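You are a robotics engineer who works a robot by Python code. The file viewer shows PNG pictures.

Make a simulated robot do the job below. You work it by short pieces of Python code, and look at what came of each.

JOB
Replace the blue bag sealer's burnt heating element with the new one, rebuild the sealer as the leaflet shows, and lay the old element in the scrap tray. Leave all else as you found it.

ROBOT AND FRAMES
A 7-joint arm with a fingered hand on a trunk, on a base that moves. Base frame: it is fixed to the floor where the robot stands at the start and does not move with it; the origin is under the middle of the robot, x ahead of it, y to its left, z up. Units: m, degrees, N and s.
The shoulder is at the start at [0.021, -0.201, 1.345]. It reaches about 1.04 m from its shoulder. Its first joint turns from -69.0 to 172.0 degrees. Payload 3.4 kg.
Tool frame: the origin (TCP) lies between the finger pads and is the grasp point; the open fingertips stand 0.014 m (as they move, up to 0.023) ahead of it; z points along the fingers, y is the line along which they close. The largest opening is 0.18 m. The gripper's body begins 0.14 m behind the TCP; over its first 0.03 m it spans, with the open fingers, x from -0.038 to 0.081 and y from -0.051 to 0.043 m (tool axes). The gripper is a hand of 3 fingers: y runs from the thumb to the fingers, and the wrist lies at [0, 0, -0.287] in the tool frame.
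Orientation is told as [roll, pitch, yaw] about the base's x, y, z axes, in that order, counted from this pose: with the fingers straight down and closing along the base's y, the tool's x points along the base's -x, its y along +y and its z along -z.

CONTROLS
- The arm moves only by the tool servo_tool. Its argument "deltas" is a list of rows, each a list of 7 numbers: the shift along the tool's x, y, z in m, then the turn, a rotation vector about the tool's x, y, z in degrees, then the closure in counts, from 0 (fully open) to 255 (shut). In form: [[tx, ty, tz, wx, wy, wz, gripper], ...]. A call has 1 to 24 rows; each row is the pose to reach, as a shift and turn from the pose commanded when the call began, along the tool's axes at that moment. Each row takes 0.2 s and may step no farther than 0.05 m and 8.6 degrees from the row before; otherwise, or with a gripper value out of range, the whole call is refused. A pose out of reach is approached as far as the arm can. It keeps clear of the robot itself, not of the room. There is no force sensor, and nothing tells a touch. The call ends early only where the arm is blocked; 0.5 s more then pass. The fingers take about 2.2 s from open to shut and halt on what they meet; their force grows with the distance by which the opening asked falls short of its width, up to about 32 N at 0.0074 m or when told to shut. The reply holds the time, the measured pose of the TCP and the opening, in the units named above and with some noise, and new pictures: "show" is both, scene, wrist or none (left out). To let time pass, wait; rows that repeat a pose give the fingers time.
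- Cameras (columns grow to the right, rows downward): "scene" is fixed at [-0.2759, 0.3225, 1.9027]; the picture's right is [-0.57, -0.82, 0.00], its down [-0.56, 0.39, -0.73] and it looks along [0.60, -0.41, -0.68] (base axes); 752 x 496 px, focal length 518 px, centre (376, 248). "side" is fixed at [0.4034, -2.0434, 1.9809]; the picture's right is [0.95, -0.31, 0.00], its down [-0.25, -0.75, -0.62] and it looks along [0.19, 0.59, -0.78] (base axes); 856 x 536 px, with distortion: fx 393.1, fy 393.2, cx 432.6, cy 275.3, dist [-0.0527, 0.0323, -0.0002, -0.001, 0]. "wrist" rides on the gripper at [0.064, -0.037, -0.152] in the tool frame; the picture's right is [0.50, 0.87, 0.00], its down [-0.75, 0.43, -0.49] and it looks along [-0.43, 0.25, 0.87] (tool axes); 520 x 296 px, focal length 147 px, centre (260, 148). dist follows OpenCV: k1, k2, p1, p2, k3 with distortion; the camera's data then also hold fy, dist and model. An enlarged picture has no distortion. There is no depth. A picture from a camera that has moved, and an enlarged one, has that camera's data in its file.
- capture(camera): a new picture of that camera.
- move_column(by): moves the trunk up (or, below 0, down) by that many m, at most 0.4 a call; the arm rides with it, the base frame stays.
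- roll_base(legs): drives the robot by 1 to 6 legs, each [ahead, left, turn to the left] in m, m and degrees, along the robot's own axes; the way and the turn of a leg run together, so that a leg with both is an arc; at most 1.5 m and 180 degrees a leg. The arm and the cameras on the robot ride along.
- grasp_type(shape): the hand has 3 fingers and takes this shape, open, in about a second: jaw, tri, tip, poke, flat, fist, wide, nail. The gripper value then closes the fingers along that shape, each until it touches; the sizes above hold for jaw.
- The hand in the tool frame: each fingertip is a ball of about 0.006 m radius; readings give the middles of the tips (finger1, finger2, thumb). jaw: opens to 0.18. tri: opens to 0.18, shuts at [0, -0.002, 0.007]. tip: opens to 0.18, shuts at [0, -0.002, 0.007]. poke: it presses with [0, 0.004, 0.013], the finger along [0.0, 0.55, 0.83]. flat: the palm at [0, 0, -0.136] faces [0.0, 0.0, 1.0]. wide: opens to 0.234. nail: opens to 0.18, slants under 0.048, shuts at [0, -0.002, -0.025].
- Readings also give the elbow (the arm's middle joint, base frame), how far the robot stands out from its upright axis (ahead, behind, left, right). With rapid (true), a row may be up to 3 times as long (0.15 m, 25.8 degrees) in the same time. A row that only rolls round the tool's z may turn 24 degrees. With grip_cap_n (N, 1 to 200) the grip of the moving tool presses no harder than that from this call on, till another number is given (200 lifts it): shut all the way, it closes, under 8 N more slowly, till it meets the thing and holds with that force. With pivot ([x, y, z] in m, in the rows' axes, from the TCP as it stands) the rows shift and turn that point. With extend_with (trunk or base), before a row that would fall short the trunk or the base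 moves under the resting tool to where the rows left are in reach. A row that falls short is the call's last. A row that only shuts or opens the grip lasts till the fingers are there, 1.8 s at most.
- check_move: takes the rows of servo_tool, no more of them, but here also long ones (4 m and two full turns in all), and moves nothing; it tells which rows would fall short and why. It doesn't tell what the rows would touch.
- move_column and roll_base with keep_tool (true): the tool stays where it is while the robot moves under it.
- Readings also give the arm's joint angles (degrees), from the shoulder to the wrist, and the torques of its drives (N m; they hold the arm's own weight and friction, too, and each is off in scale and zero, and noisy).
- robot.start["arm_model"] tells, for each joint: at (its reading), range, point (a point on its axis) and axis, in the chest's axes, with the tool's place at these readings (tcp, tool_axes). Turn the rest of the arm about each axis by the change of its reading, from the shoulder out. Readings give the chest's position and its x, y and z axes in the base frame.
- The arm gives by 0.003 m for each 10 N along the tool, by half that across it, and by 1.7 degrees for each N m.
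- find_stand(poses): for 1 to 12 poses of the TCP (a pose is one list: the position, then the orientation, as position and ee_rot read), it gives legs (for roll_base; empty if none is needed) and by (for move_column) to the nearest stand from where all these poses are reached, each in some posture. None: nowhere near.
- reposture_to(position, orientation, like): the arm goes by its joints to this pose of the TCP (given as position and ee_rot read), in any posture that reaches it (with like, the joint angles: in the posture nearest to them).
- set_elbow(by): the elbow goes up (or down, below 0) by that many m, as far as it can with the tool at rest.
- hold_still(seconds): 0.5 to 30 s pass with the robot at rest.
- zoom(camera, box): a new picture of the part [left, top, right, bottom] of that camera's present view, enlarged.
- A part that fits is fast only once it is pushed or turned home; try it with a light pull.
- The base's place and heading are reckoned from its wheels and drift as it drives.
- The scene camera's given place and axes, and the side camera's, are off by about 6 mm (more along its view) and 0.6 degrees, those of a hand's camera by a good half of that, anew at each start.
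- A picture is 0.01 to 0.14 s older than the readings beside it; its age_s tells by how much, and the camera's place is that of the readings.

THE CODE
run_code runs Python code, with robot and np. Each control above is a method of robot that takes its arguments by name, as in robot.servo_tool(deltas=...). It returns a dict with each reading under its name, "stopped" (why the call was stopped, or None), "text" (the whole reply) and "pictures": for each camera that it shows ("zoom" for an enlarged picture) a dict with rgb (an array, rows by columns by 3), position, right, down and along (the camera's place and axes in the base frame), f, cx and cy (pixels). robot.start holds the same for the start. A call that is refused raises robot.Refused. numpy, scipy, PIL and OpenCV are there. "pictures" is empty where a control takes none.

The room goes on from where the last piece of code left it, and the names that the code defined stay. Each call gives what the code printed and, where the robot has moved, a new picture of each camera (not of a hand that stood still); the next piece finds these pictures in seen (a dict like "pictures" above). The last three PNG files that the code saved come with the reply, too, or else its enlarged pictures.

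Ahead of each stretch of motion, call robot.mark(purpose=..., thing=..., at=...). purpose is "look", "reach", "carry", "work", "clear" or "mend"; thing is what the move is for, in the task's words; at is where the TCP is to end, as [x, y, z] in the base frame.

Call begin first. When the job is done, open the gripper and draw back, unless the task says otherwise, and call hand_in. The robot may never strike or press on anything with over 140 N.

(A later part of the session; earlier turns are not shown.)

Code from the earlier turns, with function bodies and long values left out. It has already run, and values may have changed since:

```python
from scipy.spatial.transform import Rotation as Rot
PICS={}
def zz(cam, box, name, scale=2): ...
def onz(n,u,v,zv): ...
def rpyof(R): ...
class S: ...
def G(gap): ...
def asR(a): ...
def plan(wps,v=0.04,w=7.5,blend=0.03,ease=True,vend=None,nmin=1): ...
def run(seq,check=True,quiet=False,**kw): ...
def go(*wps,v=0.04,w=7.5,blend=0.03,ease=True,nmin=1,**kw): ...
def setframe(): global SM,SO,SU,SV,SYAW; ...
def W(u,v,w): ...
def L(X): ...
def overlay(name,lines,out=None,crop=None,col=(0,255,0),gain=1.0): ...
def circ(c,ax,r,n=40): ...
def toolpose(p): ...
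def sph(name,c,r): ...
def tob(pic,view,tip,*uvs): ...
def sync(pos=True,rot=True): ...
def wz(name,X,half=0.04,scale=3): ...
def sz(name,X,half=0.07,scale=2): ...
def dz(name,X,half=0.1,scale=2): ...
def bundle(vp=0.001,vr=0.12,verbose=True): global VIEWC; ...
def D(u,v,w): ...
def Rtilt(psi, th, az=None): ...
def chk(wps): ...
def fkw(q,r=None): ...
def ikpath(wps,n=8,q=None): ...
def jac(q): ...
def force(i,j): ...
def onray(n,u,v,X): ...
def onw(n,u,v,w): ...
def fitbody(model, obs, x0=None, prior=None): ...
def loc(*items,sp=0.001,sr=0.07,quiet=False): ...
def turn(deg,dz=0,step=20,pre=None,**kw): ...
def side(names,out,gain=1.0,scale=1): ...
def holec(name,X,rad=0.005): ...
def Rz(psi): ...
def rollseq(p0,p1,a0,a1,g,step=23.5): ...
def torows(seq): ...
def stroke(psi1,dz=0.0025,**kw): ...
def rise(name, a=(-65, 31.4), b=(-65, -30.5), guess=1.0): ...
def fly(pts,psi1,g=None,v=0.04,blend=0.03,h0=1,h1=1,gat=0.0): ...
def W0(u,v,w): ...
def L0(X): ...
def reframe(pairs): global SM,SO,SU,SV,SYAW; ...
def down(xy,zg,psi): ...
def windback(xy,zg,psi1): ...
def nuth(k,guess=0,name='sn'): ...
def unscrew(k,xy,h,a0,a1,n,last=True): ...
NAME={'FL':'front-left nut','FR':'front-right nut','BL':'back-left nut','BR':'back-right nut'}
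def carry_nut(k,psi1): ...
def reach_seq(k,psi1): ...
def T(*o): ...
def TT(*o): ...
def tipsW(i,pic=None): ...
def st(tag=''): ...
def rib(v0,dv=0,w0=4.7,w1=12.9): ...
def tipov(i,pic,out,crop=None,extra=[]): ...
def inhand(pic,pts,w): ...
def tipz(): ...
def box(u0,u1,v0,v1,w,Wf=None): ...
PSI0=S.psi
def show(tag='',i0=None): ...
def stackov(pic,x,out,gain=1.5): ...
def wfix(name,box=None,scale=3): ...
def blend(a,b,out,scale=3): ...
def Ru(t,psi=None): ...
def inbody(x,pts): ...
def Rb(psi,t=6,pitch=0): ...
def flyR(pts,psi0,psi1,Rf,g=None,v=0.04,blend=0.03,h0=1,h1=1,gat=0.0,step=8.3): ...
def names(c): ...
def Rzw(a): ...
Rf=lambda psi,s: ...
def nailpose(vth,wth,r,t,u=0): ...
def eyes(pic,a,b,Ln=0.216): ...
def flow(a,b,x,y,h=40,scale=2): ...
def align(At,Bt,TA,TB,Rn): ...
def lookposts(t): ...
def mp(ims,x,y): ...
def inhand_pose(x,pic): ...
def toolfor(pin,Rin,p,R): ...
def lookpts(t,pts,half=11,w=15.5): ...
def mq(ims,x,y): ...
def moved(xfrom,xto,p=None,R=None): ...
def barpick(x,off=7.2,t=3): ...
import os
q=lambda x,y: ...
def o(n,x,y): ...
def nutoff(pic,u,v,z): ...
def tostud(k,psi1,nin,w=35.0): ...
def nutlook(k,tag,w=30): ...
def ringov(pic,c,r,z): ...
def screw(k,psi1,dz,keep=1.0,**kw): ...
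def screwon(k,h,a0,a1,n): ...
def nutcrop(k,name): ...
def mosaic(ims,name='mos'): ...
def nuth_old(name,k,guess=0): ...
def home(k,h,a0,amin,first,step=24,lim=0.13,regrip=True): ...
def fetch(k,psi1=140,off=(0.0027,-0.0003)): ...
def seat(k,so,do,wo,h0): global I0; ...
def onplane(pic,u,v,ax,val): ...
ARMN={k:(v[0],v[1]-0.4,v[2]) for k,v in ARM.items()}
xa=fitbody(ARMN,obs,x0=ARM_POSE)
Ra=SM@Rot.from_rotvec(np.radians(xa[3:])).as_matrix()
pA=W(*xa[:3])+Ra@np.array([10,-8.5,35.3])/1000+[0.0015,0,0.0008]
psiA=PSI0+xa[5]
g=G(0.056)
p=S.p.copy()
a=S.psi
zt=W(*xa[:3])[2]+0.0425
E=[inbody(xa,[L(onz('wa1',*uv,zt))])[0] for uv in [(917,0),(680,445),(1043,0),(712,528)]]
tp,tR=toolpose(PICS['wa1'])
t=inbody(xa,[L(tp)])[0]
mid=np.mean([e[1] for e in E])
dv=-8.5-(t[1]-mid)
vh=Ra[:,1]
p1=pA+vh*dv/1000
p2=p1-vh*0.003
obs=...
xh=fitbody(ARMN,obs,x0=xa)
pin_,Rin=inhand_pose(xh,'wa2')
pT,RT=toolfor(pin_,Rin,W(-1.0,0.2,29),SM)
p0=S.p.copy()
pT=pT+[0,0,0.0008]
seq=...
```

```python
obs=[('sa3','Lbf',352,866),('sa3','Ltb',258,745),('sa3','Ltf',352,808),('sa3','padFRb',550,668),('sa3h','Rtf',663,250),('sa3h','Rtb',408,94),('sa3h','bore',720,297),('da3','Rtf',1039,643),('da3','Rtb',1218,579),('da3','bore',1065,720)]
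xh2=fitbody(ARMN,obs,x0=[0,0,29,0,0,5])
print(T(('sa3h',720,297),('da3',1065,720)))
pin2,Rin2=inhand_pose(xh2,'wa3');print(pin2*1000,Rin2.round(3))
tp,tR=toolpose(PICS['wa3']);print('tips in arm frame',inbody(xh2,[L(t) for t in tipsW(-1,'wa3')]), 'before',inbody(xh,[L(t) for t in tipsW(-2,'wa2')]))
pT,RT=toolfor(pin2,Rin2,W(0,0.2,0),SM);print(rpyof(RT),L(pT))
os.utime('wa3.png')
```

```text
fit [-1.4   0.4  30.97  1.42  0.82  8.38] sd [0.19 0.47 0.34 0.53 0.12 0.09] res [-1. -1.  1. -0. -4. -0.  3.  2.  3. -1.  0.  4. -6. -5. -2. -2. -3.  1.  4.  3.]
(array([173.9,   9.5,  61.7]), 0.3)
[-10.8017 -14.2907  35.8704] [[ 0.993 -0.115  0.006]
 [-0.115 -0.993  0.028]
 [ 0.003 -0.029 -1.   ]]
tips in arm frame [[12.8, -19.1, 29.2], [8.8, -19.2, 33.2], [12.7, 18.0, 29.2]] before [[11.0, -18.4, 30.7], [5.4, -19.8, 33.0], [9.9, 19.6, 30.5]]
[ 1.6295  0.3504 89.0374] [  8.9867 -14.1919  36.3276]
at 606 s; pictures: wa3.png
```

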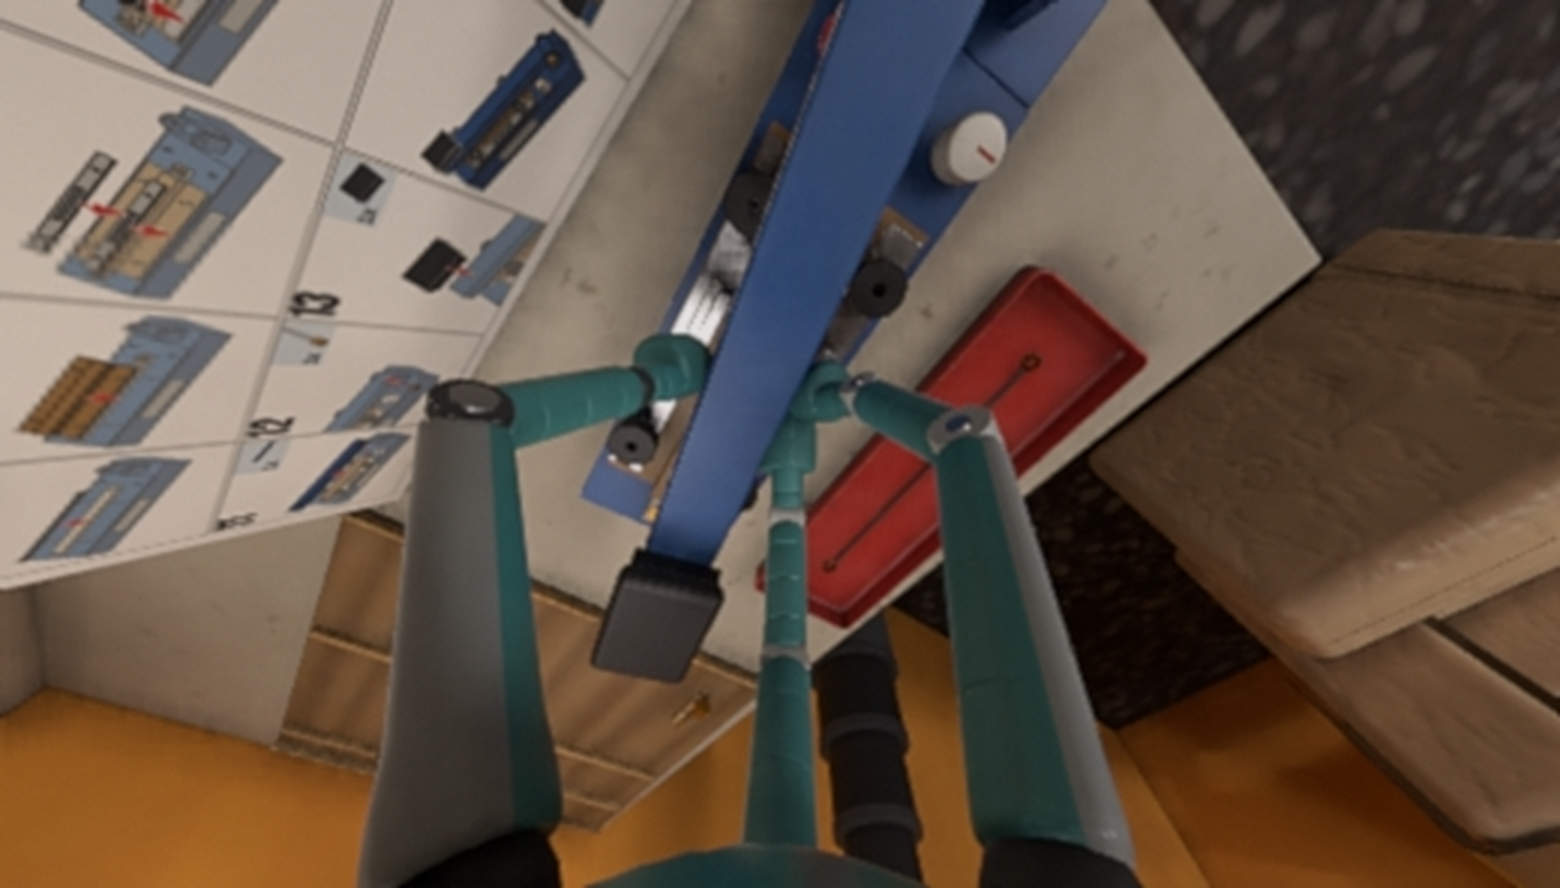

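```python
p1,R1=moved(xh2,np.array([-1.0,0.2,27.5,0,0,0]))
run(plan([(p1,R1,None)],v=0.004,w=2.5));S.psi=rpyof(R1)[2]
def armlook(t,w=45):
    zz('wrist',[0,0,520,296],'w'+t,3);sz('s'+t,W(20,0,w),0.19,2);dz('d'+t,W(120,0,w),0.12,2);sz('s'+t+'h',W(172,0,w-5),0.05,2)
armlook('a4',50)
```

```text
t 607.6 stop None | cmd [ 0.5667 -0.2174  0.9491] [ 1.3  0.5 88.6] | read-cmd [ 0.   1.6 -0.5] cam-cmd [ 1.2 -0.8 -0.4] [0.14 0.15 0.44]
  gap 0.0309 tips [[6.2, 4.2, 8.0], [0.6, 4.9, 2.7], [-0.1, -32.8, 6.2]] q [81.1, 71.3, -80.1, 82.4, -93.6, 91.1, 11.9] tq [16.84, 4.32, 10.78, 1.2, 1.24, 0.0, -0.1]
at 608 s; pictures: scene, wrist, side, sa4.png, da4.png, sa4h.png
```

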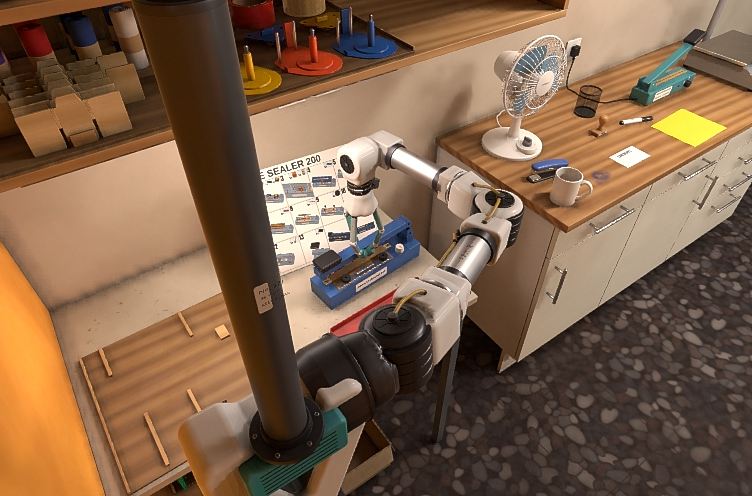

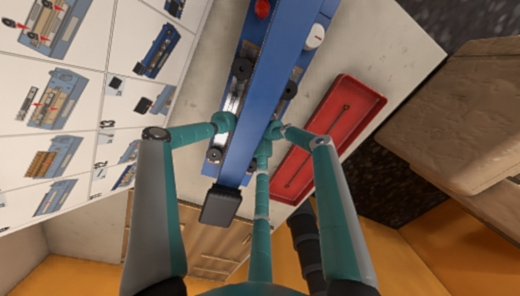

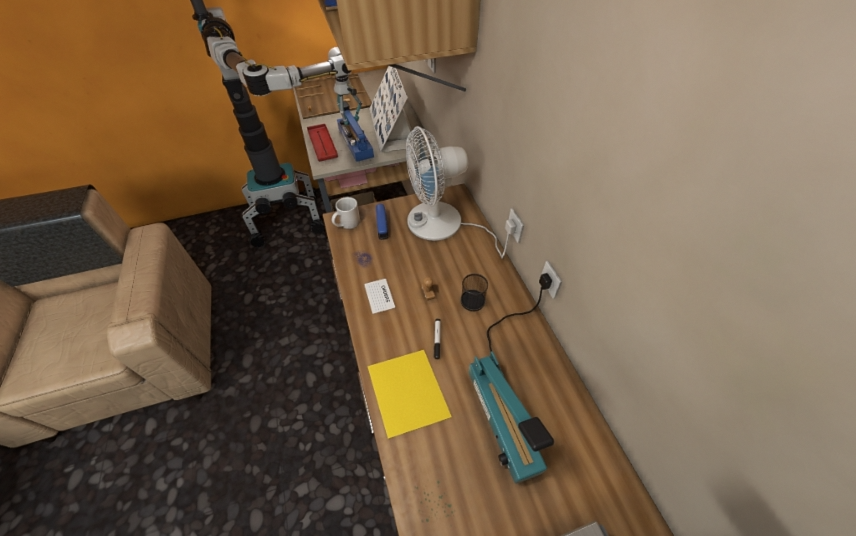

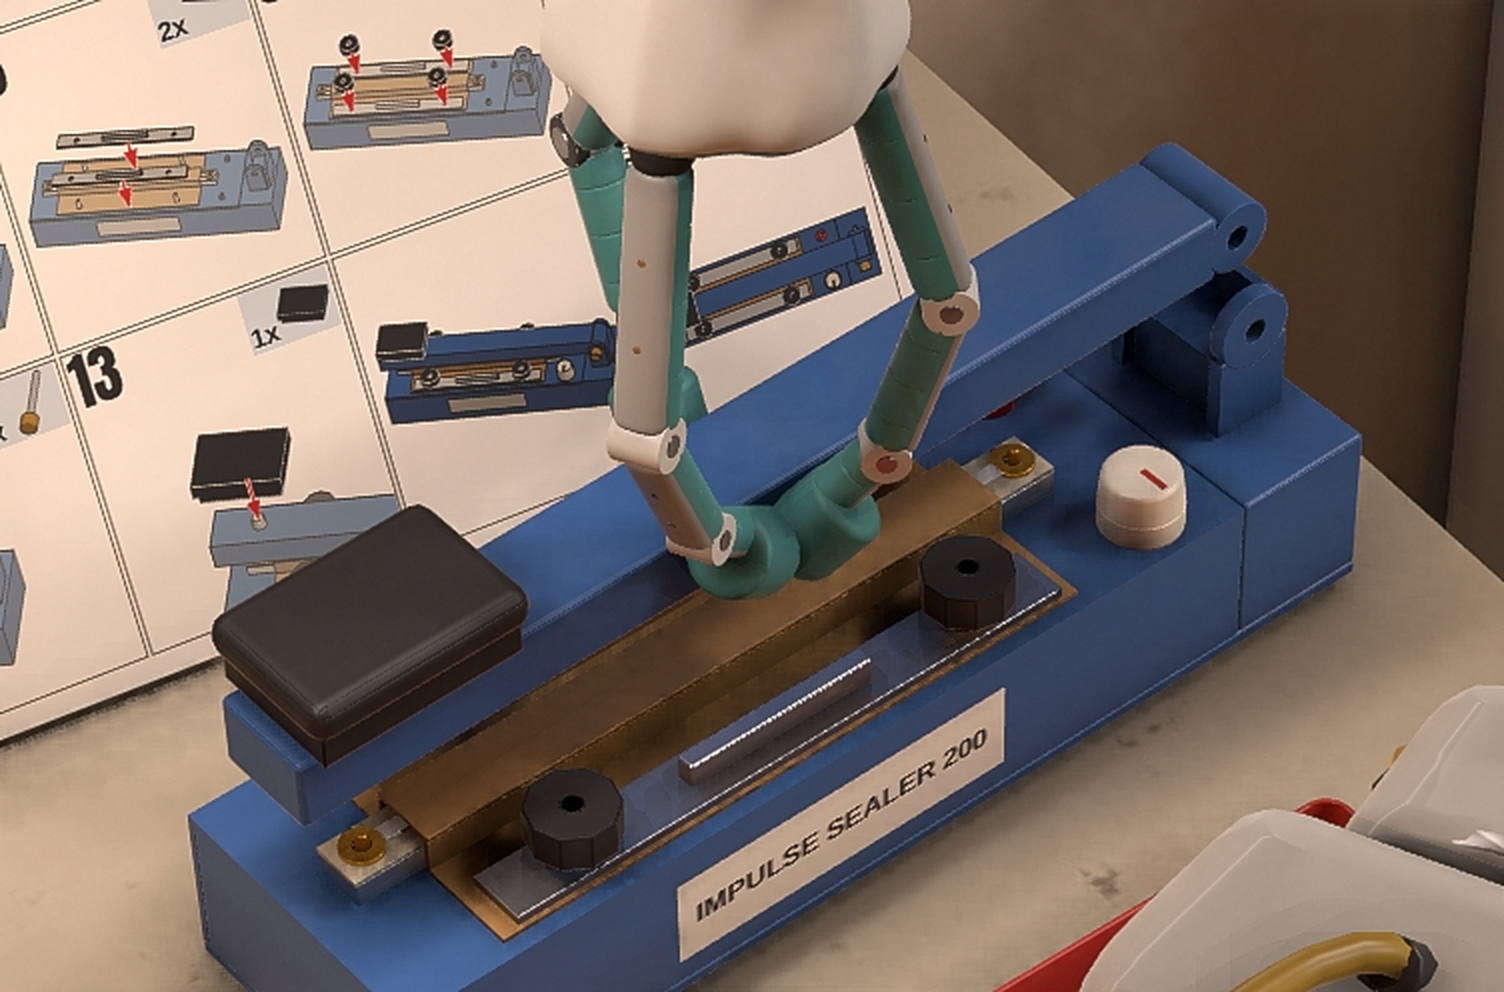

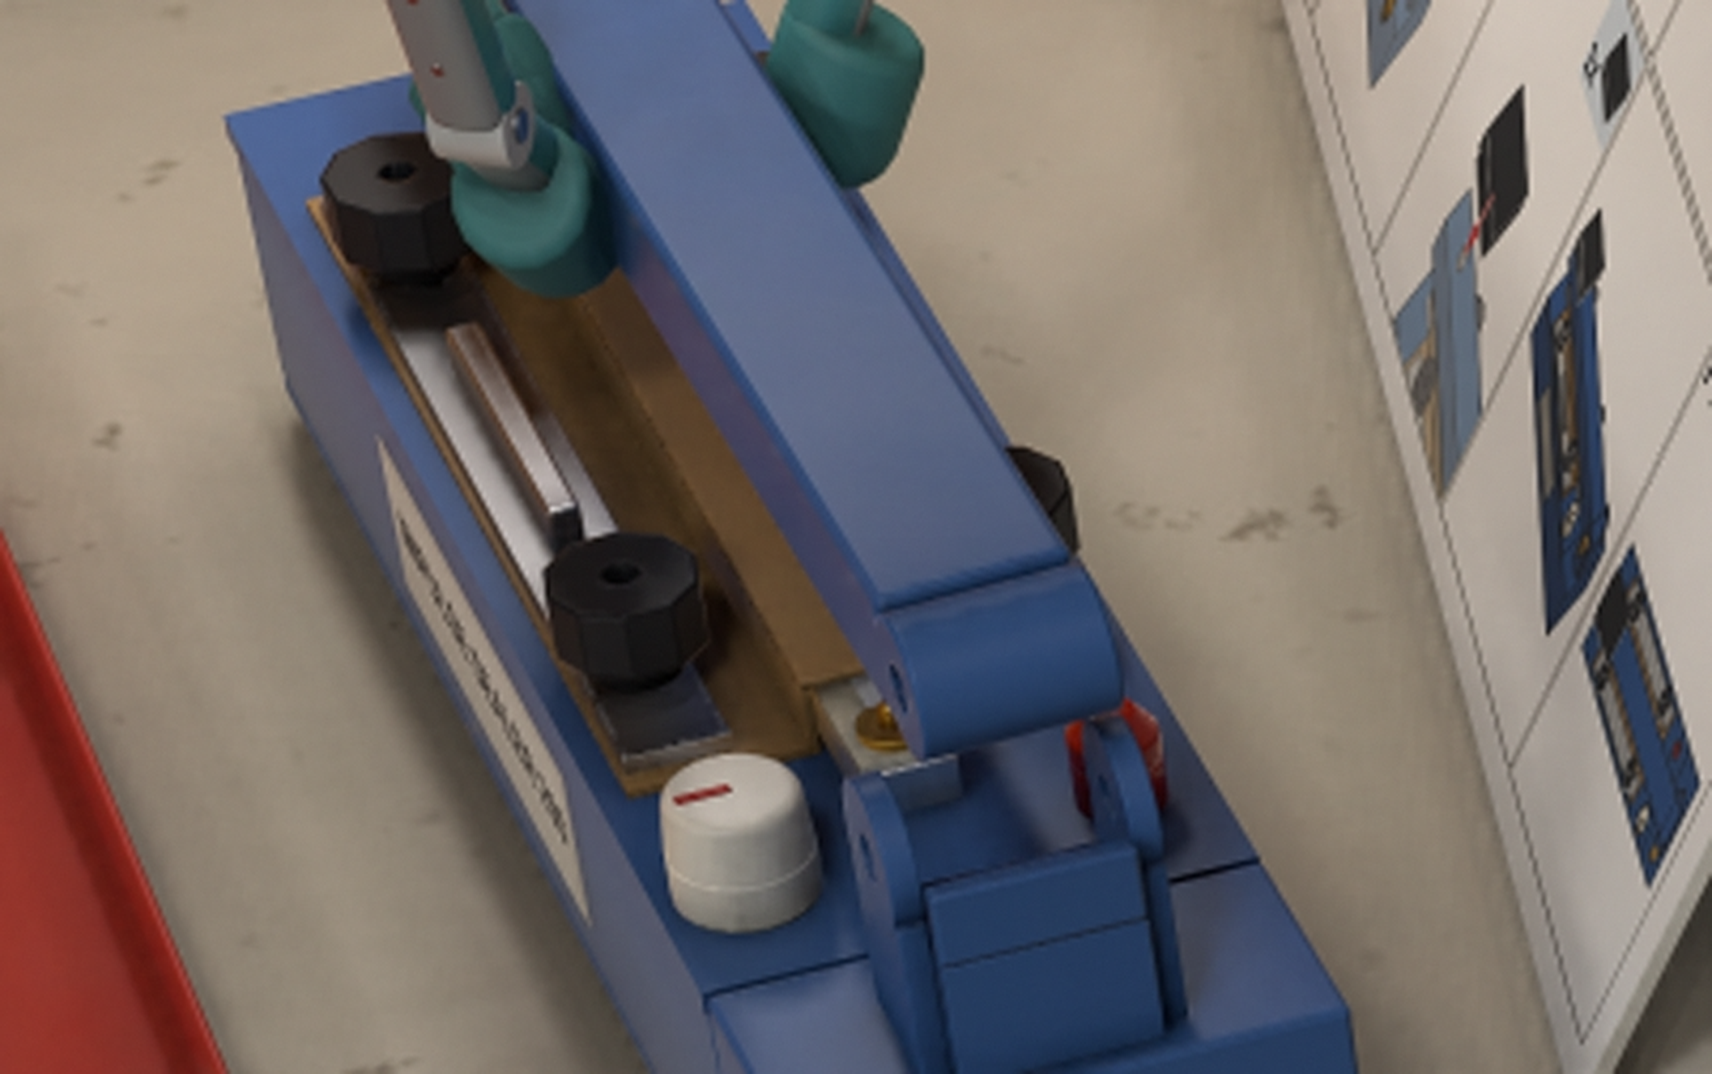

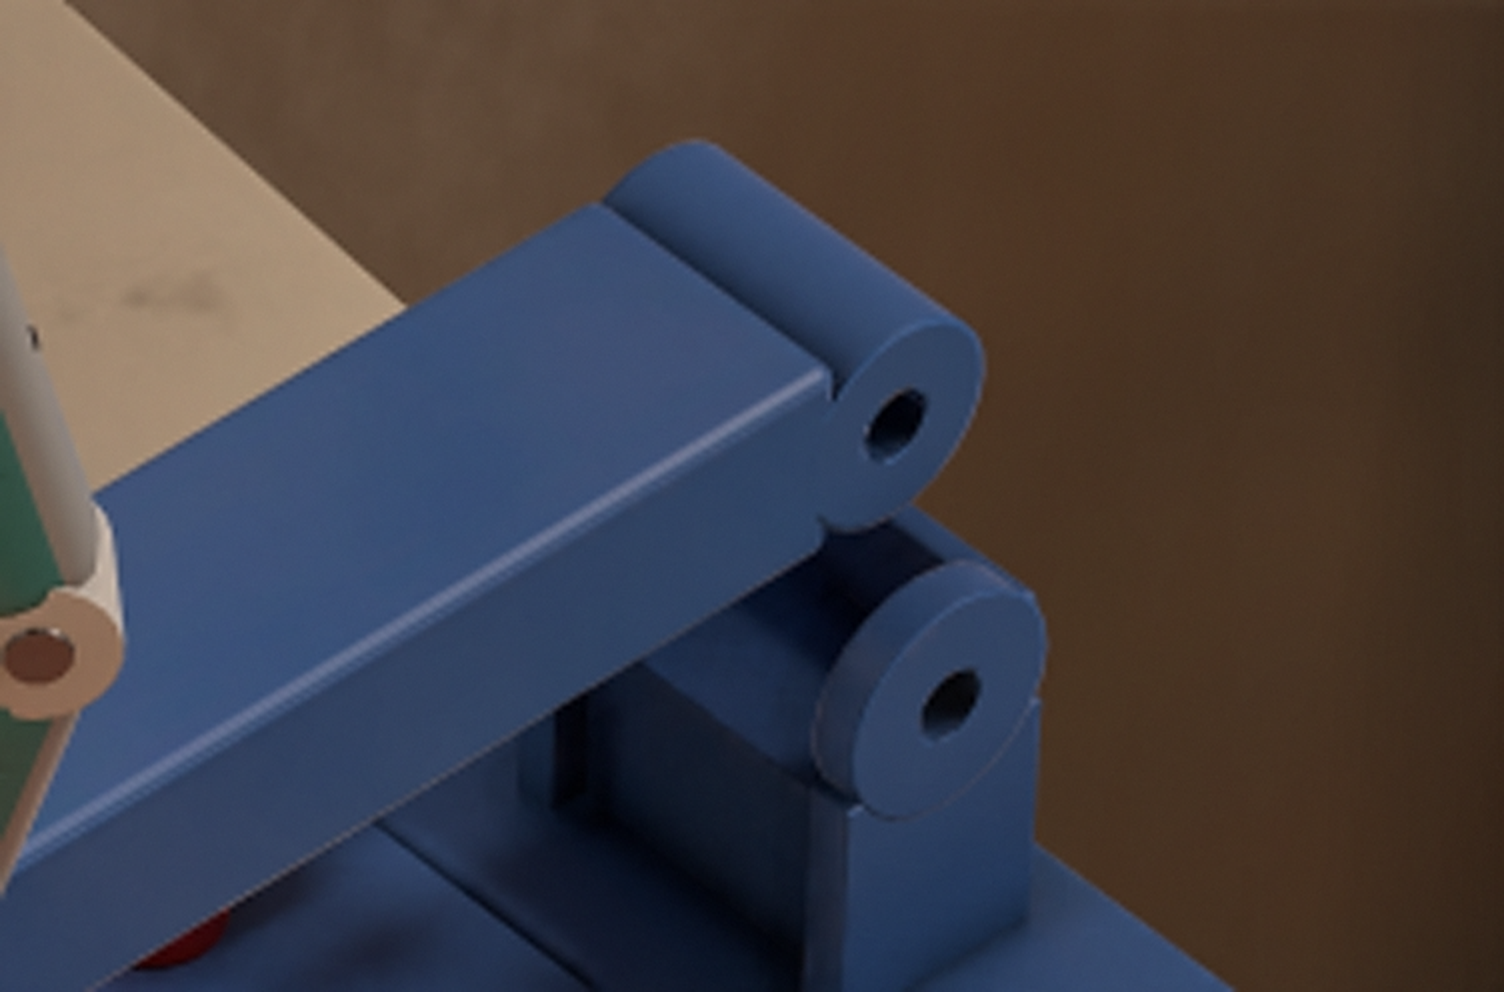

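```python
obs=[('sa4','Lbf',305,824),('sa4','Ltb',223,699),('sa4','Ltf',303,765),('sa4','padFRb',522,648),('sa4h','Rtf',827,371),('sa4h','Rtb',596,201),('sa4h','bore',895,427),('da4','Rtf',880,608),('da4','Rtb',1068,557),('da4','bore',899,685)]
xh3=fitbody(ARMN,obs,x0=[0,0,29,0,0,0])
print('bore',T(('sa4h',895,427),('da4',899,685)),'lug',T(('sa4h',950,703),('da4',866,857)))
pin3,Rin3=inhand_pose(xh3,'wa4');print(pin3*1000,Rin3.round(3))
```

```text
fit [ 0.02  0.34 27.56  0.31  0.07  1.06] sd [0.22 0.52 0.39 0.56 0.13 0.11] res [ 0. -0.  2. -1. -4.  2.  1. -1.  3.  2.  2.  4. -8. -7. -1. -5. -1.  0.  5.  2.]
bore (array([174.7, -12.5,  60.4]), 0.3) lug (array([174.8, -21.7,  33.5]), 0.1)
[ -9.8169 -12.0036  35.0403] [[ 0.991 -0.134  0.008]
 [-0.134 -0.991  0.03 ]
 [ 0.004 -0.031 -1.   ]]
at 608 s; pictures: none, as the robot has not moved
```

```python
I0=len(S.log)-1
p1,R1=moved(xh3,np.array([-0.7,0.2,27.56,0,0,-0.1]))
ph=(S.p+p1)/2;Rh=Rot.from_matrix(np.array([S.R,R1])).mean().as_matrix()
seq=[(ph,Rh,255),(p1+D(0,0,-0.8),R1,255)]+[(p1+D(0,0,-d),R1,255) for d in (2.5,5.5,9,12.5,15.5,18)]
run(seq,quiet=True);show();S.psi=rpyof(R1)[2]
armlook('a5',40)
```

```text
t 609.6 cmd [  6.3 -13.   45.4] read [  4.5 -12.7  46.5] cam [  6.  -13.1  46.4] [[5.4, 5.7, 8.2], [6.5, 6.1, -0.3], [-0.2, -28.0, 5.5]] [-0.7  0.9 -4.5] 0.0282
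at 610 s; pictures: scene, wrist, side, sa5.png, da5.png, sa5h.png
```

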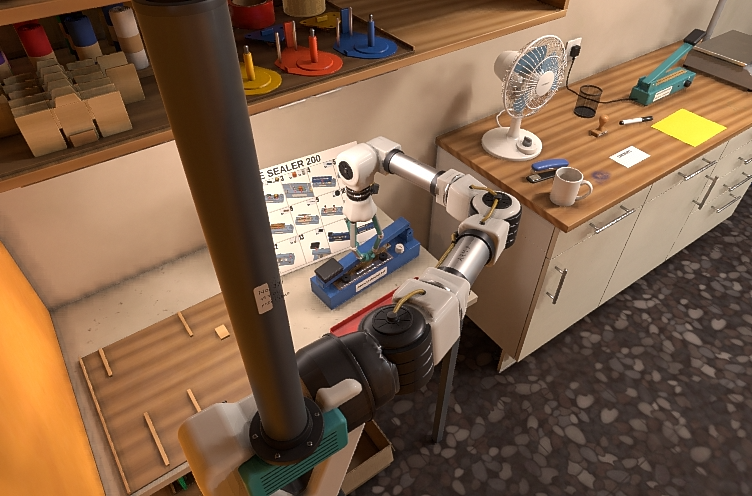

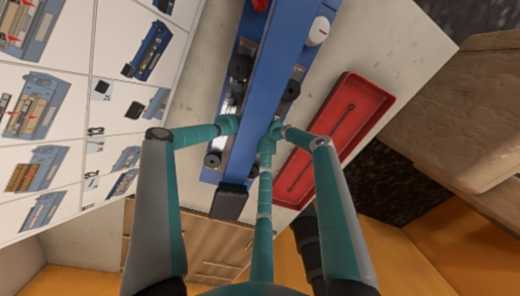

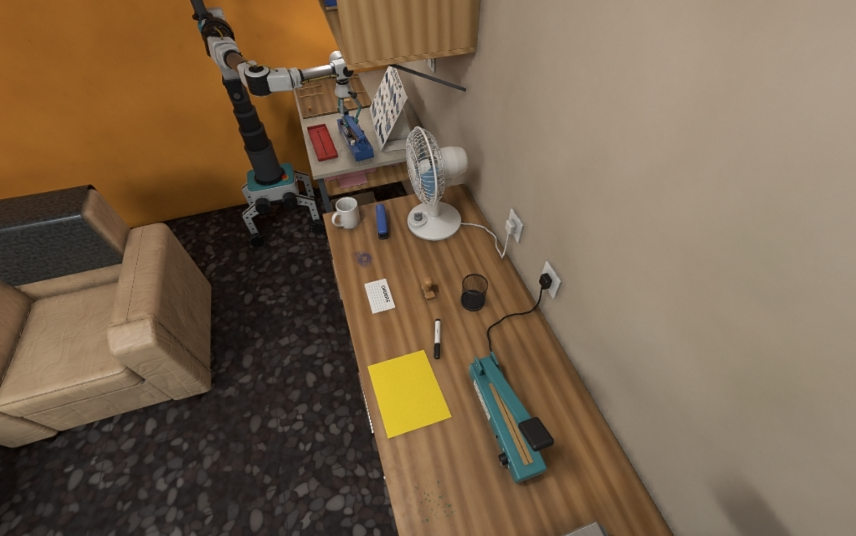

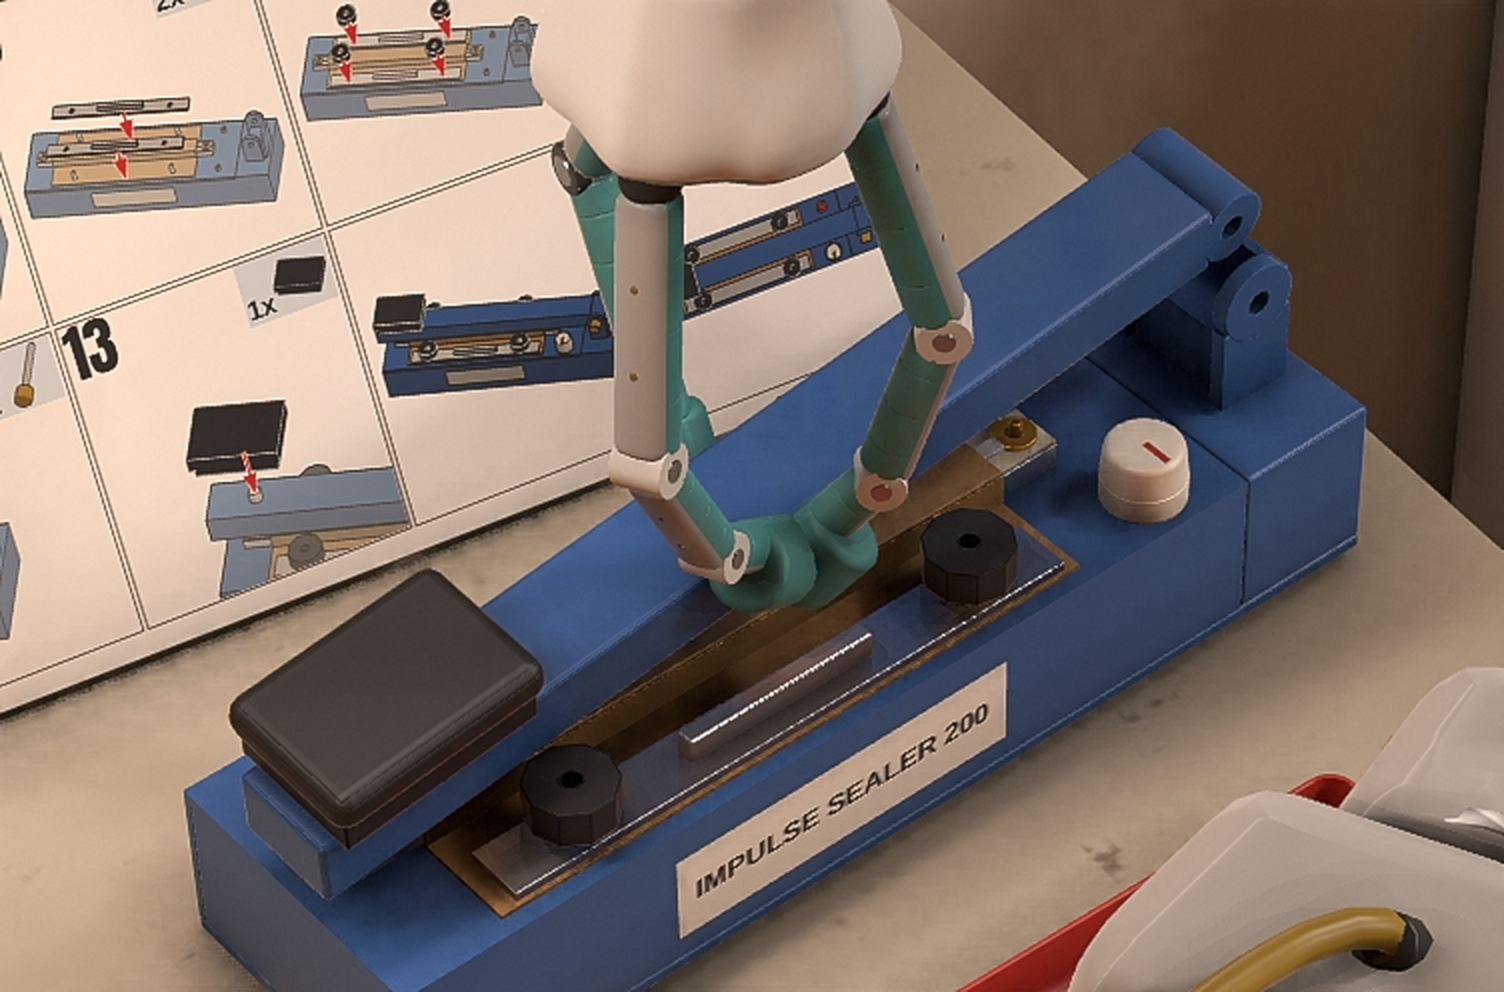

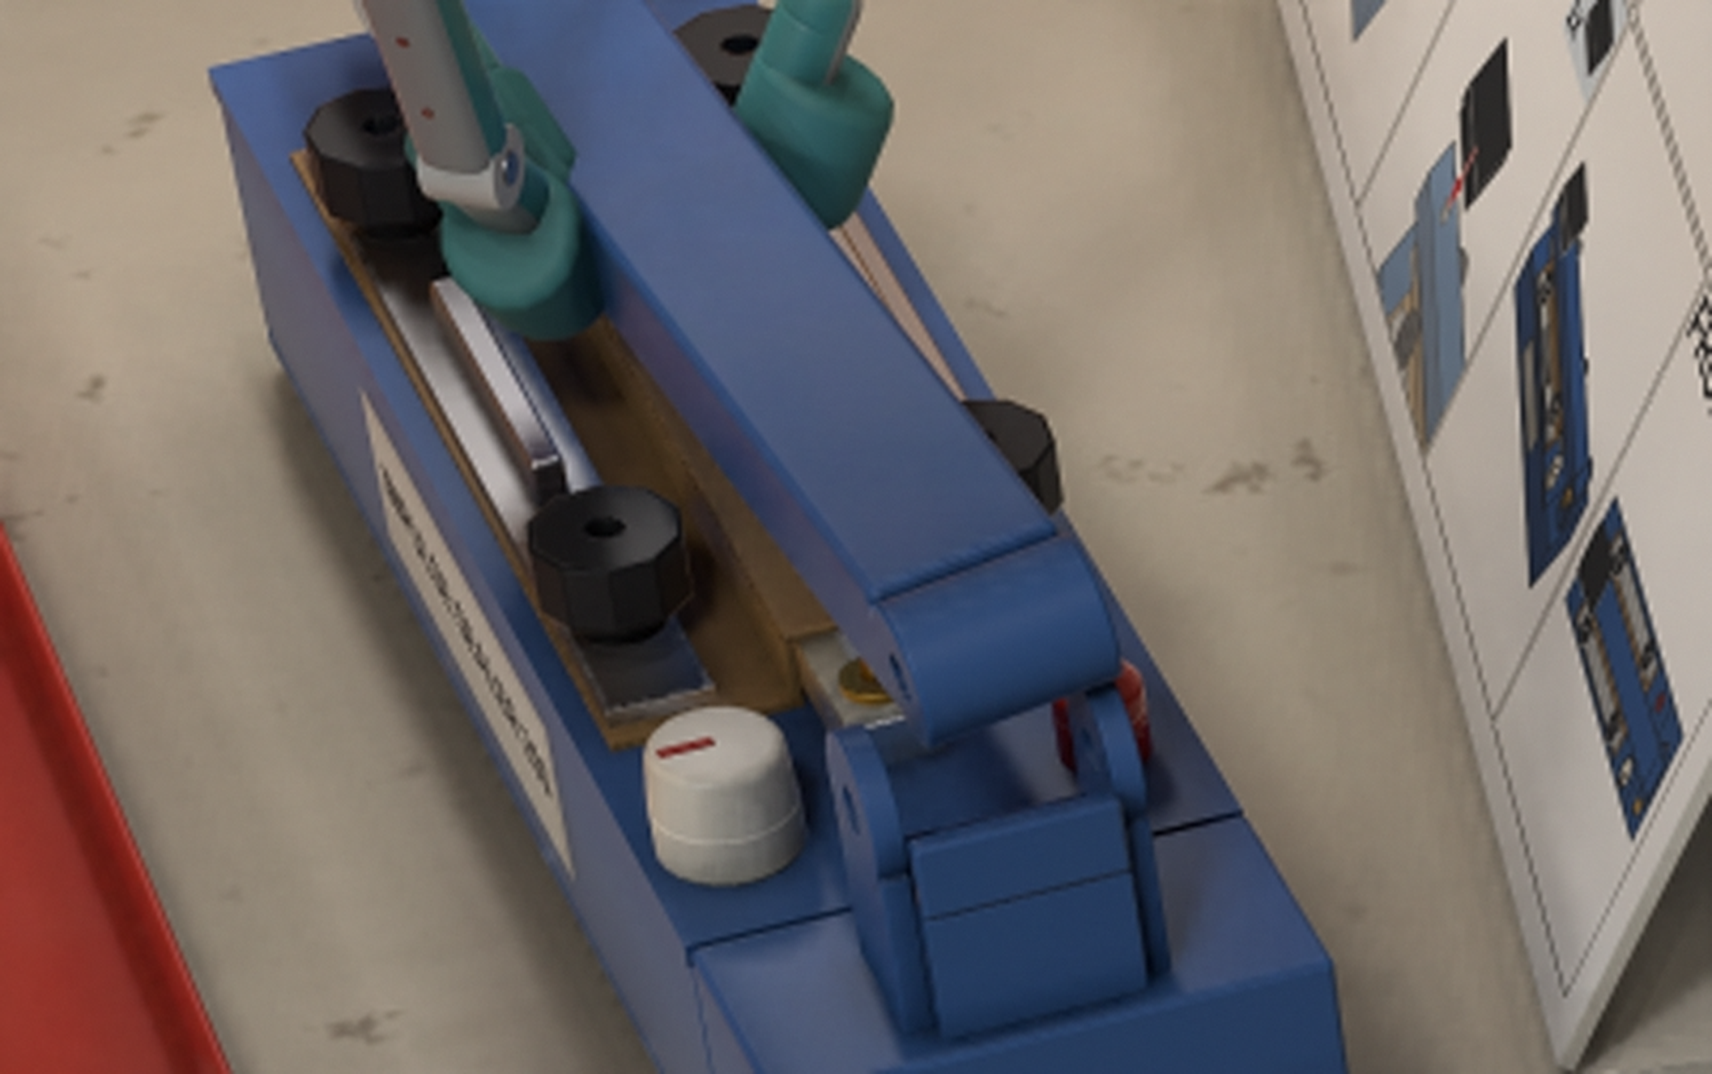

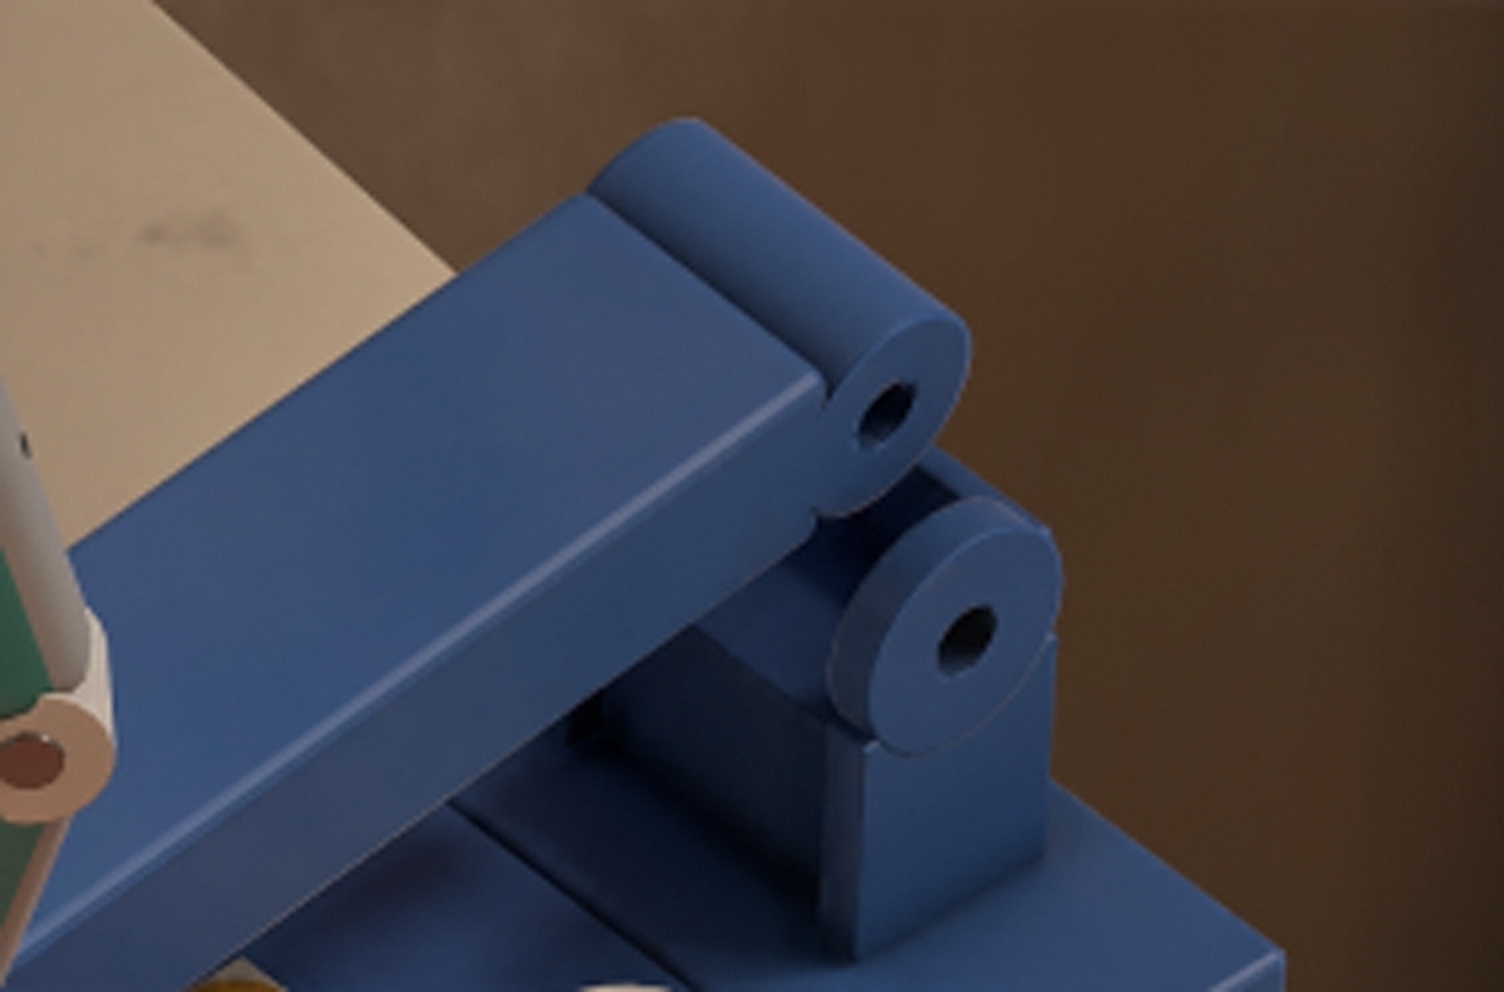

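```python
obs=[('sa5','Lbf',326,900),('sa5','Ltb',245,775),('sa5','Ltf',326,850),('sa5','padFRb',537,724),('sa5h','Rtf',822,381),('sa5h','Rtb',586,193),('sa5h','bore',886,414),('da5','Rtf',871,600),('da5','Rtb',1054,527),('da5','bore',897,677)]
x5=fitbody(ARMN,obs,x0=[0,0,15,0,0,0])
print('bore',T(('sa5h',886,414),('da5',897,677)))
def armpts(x,pts):
    R=Rot.from_rotvec(np.radians(x[3:])).as_matrix();return [(R@np.array(p,float)+x[:3]).round(1).tolist() for p in pts]
print('boss bottom f/b',armpts(x5,[(174.6,-15,22),(174.6,15,22)]),'strip L',armpts(x5,[(-95,-8,13.3),(-95,8,13.3)]),'strip R',armpts(x5,[(95,-8,13.3),(95,8,13.3)]),'body at FL nut',armpts(x5,[(-65,-15,22.6)]),'left end',armpts(x5,[(-134,-15,22.6)]))
print('tips in arm',inbody(x5,[L(t) for t in tipsW(-1,'wa5')]))
wz('wa5z',S.p,0.06,3);os.utime('wa5.png');dz('da5b',W(-40,0,30),0.12,2)
```

```text
fit [ 1.76  0.97  8.08  6.28 -4.38  2.8 ] sd [0.25 0.52 0.49 0.56 0.17 0.12] res [ 2. -1. -1.  2. -4.  2.  2. -9.  3.  2.  2.  0. -7. -1. -1. -3. -2.  3.  7. -1.]
bore (array([174.1, -10.8,  53.3]), 0.1)
boss bottom f/b [[174.8, -8.6, 42.0], [173.2, 21.2, 45.3]] strip L [[-93.4, -12.7, 12.9], [-94.3, 3.2, 14.6]] strip R [[95.8, -4.2, 27.9], [95.0, 11.7, 29.6]] body at FL nut [[-63.8, -19.3, 23.7]] left end [[-132.6, -22.4, 18.3]]
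tips in arm [[10.3, -17.8, 31.8], [12.0, -17.2, 40.2], [11.0, 16.4, 29.5]]
at 610 s; pictures: wa5.png, wa5z.png, da5b.png
```

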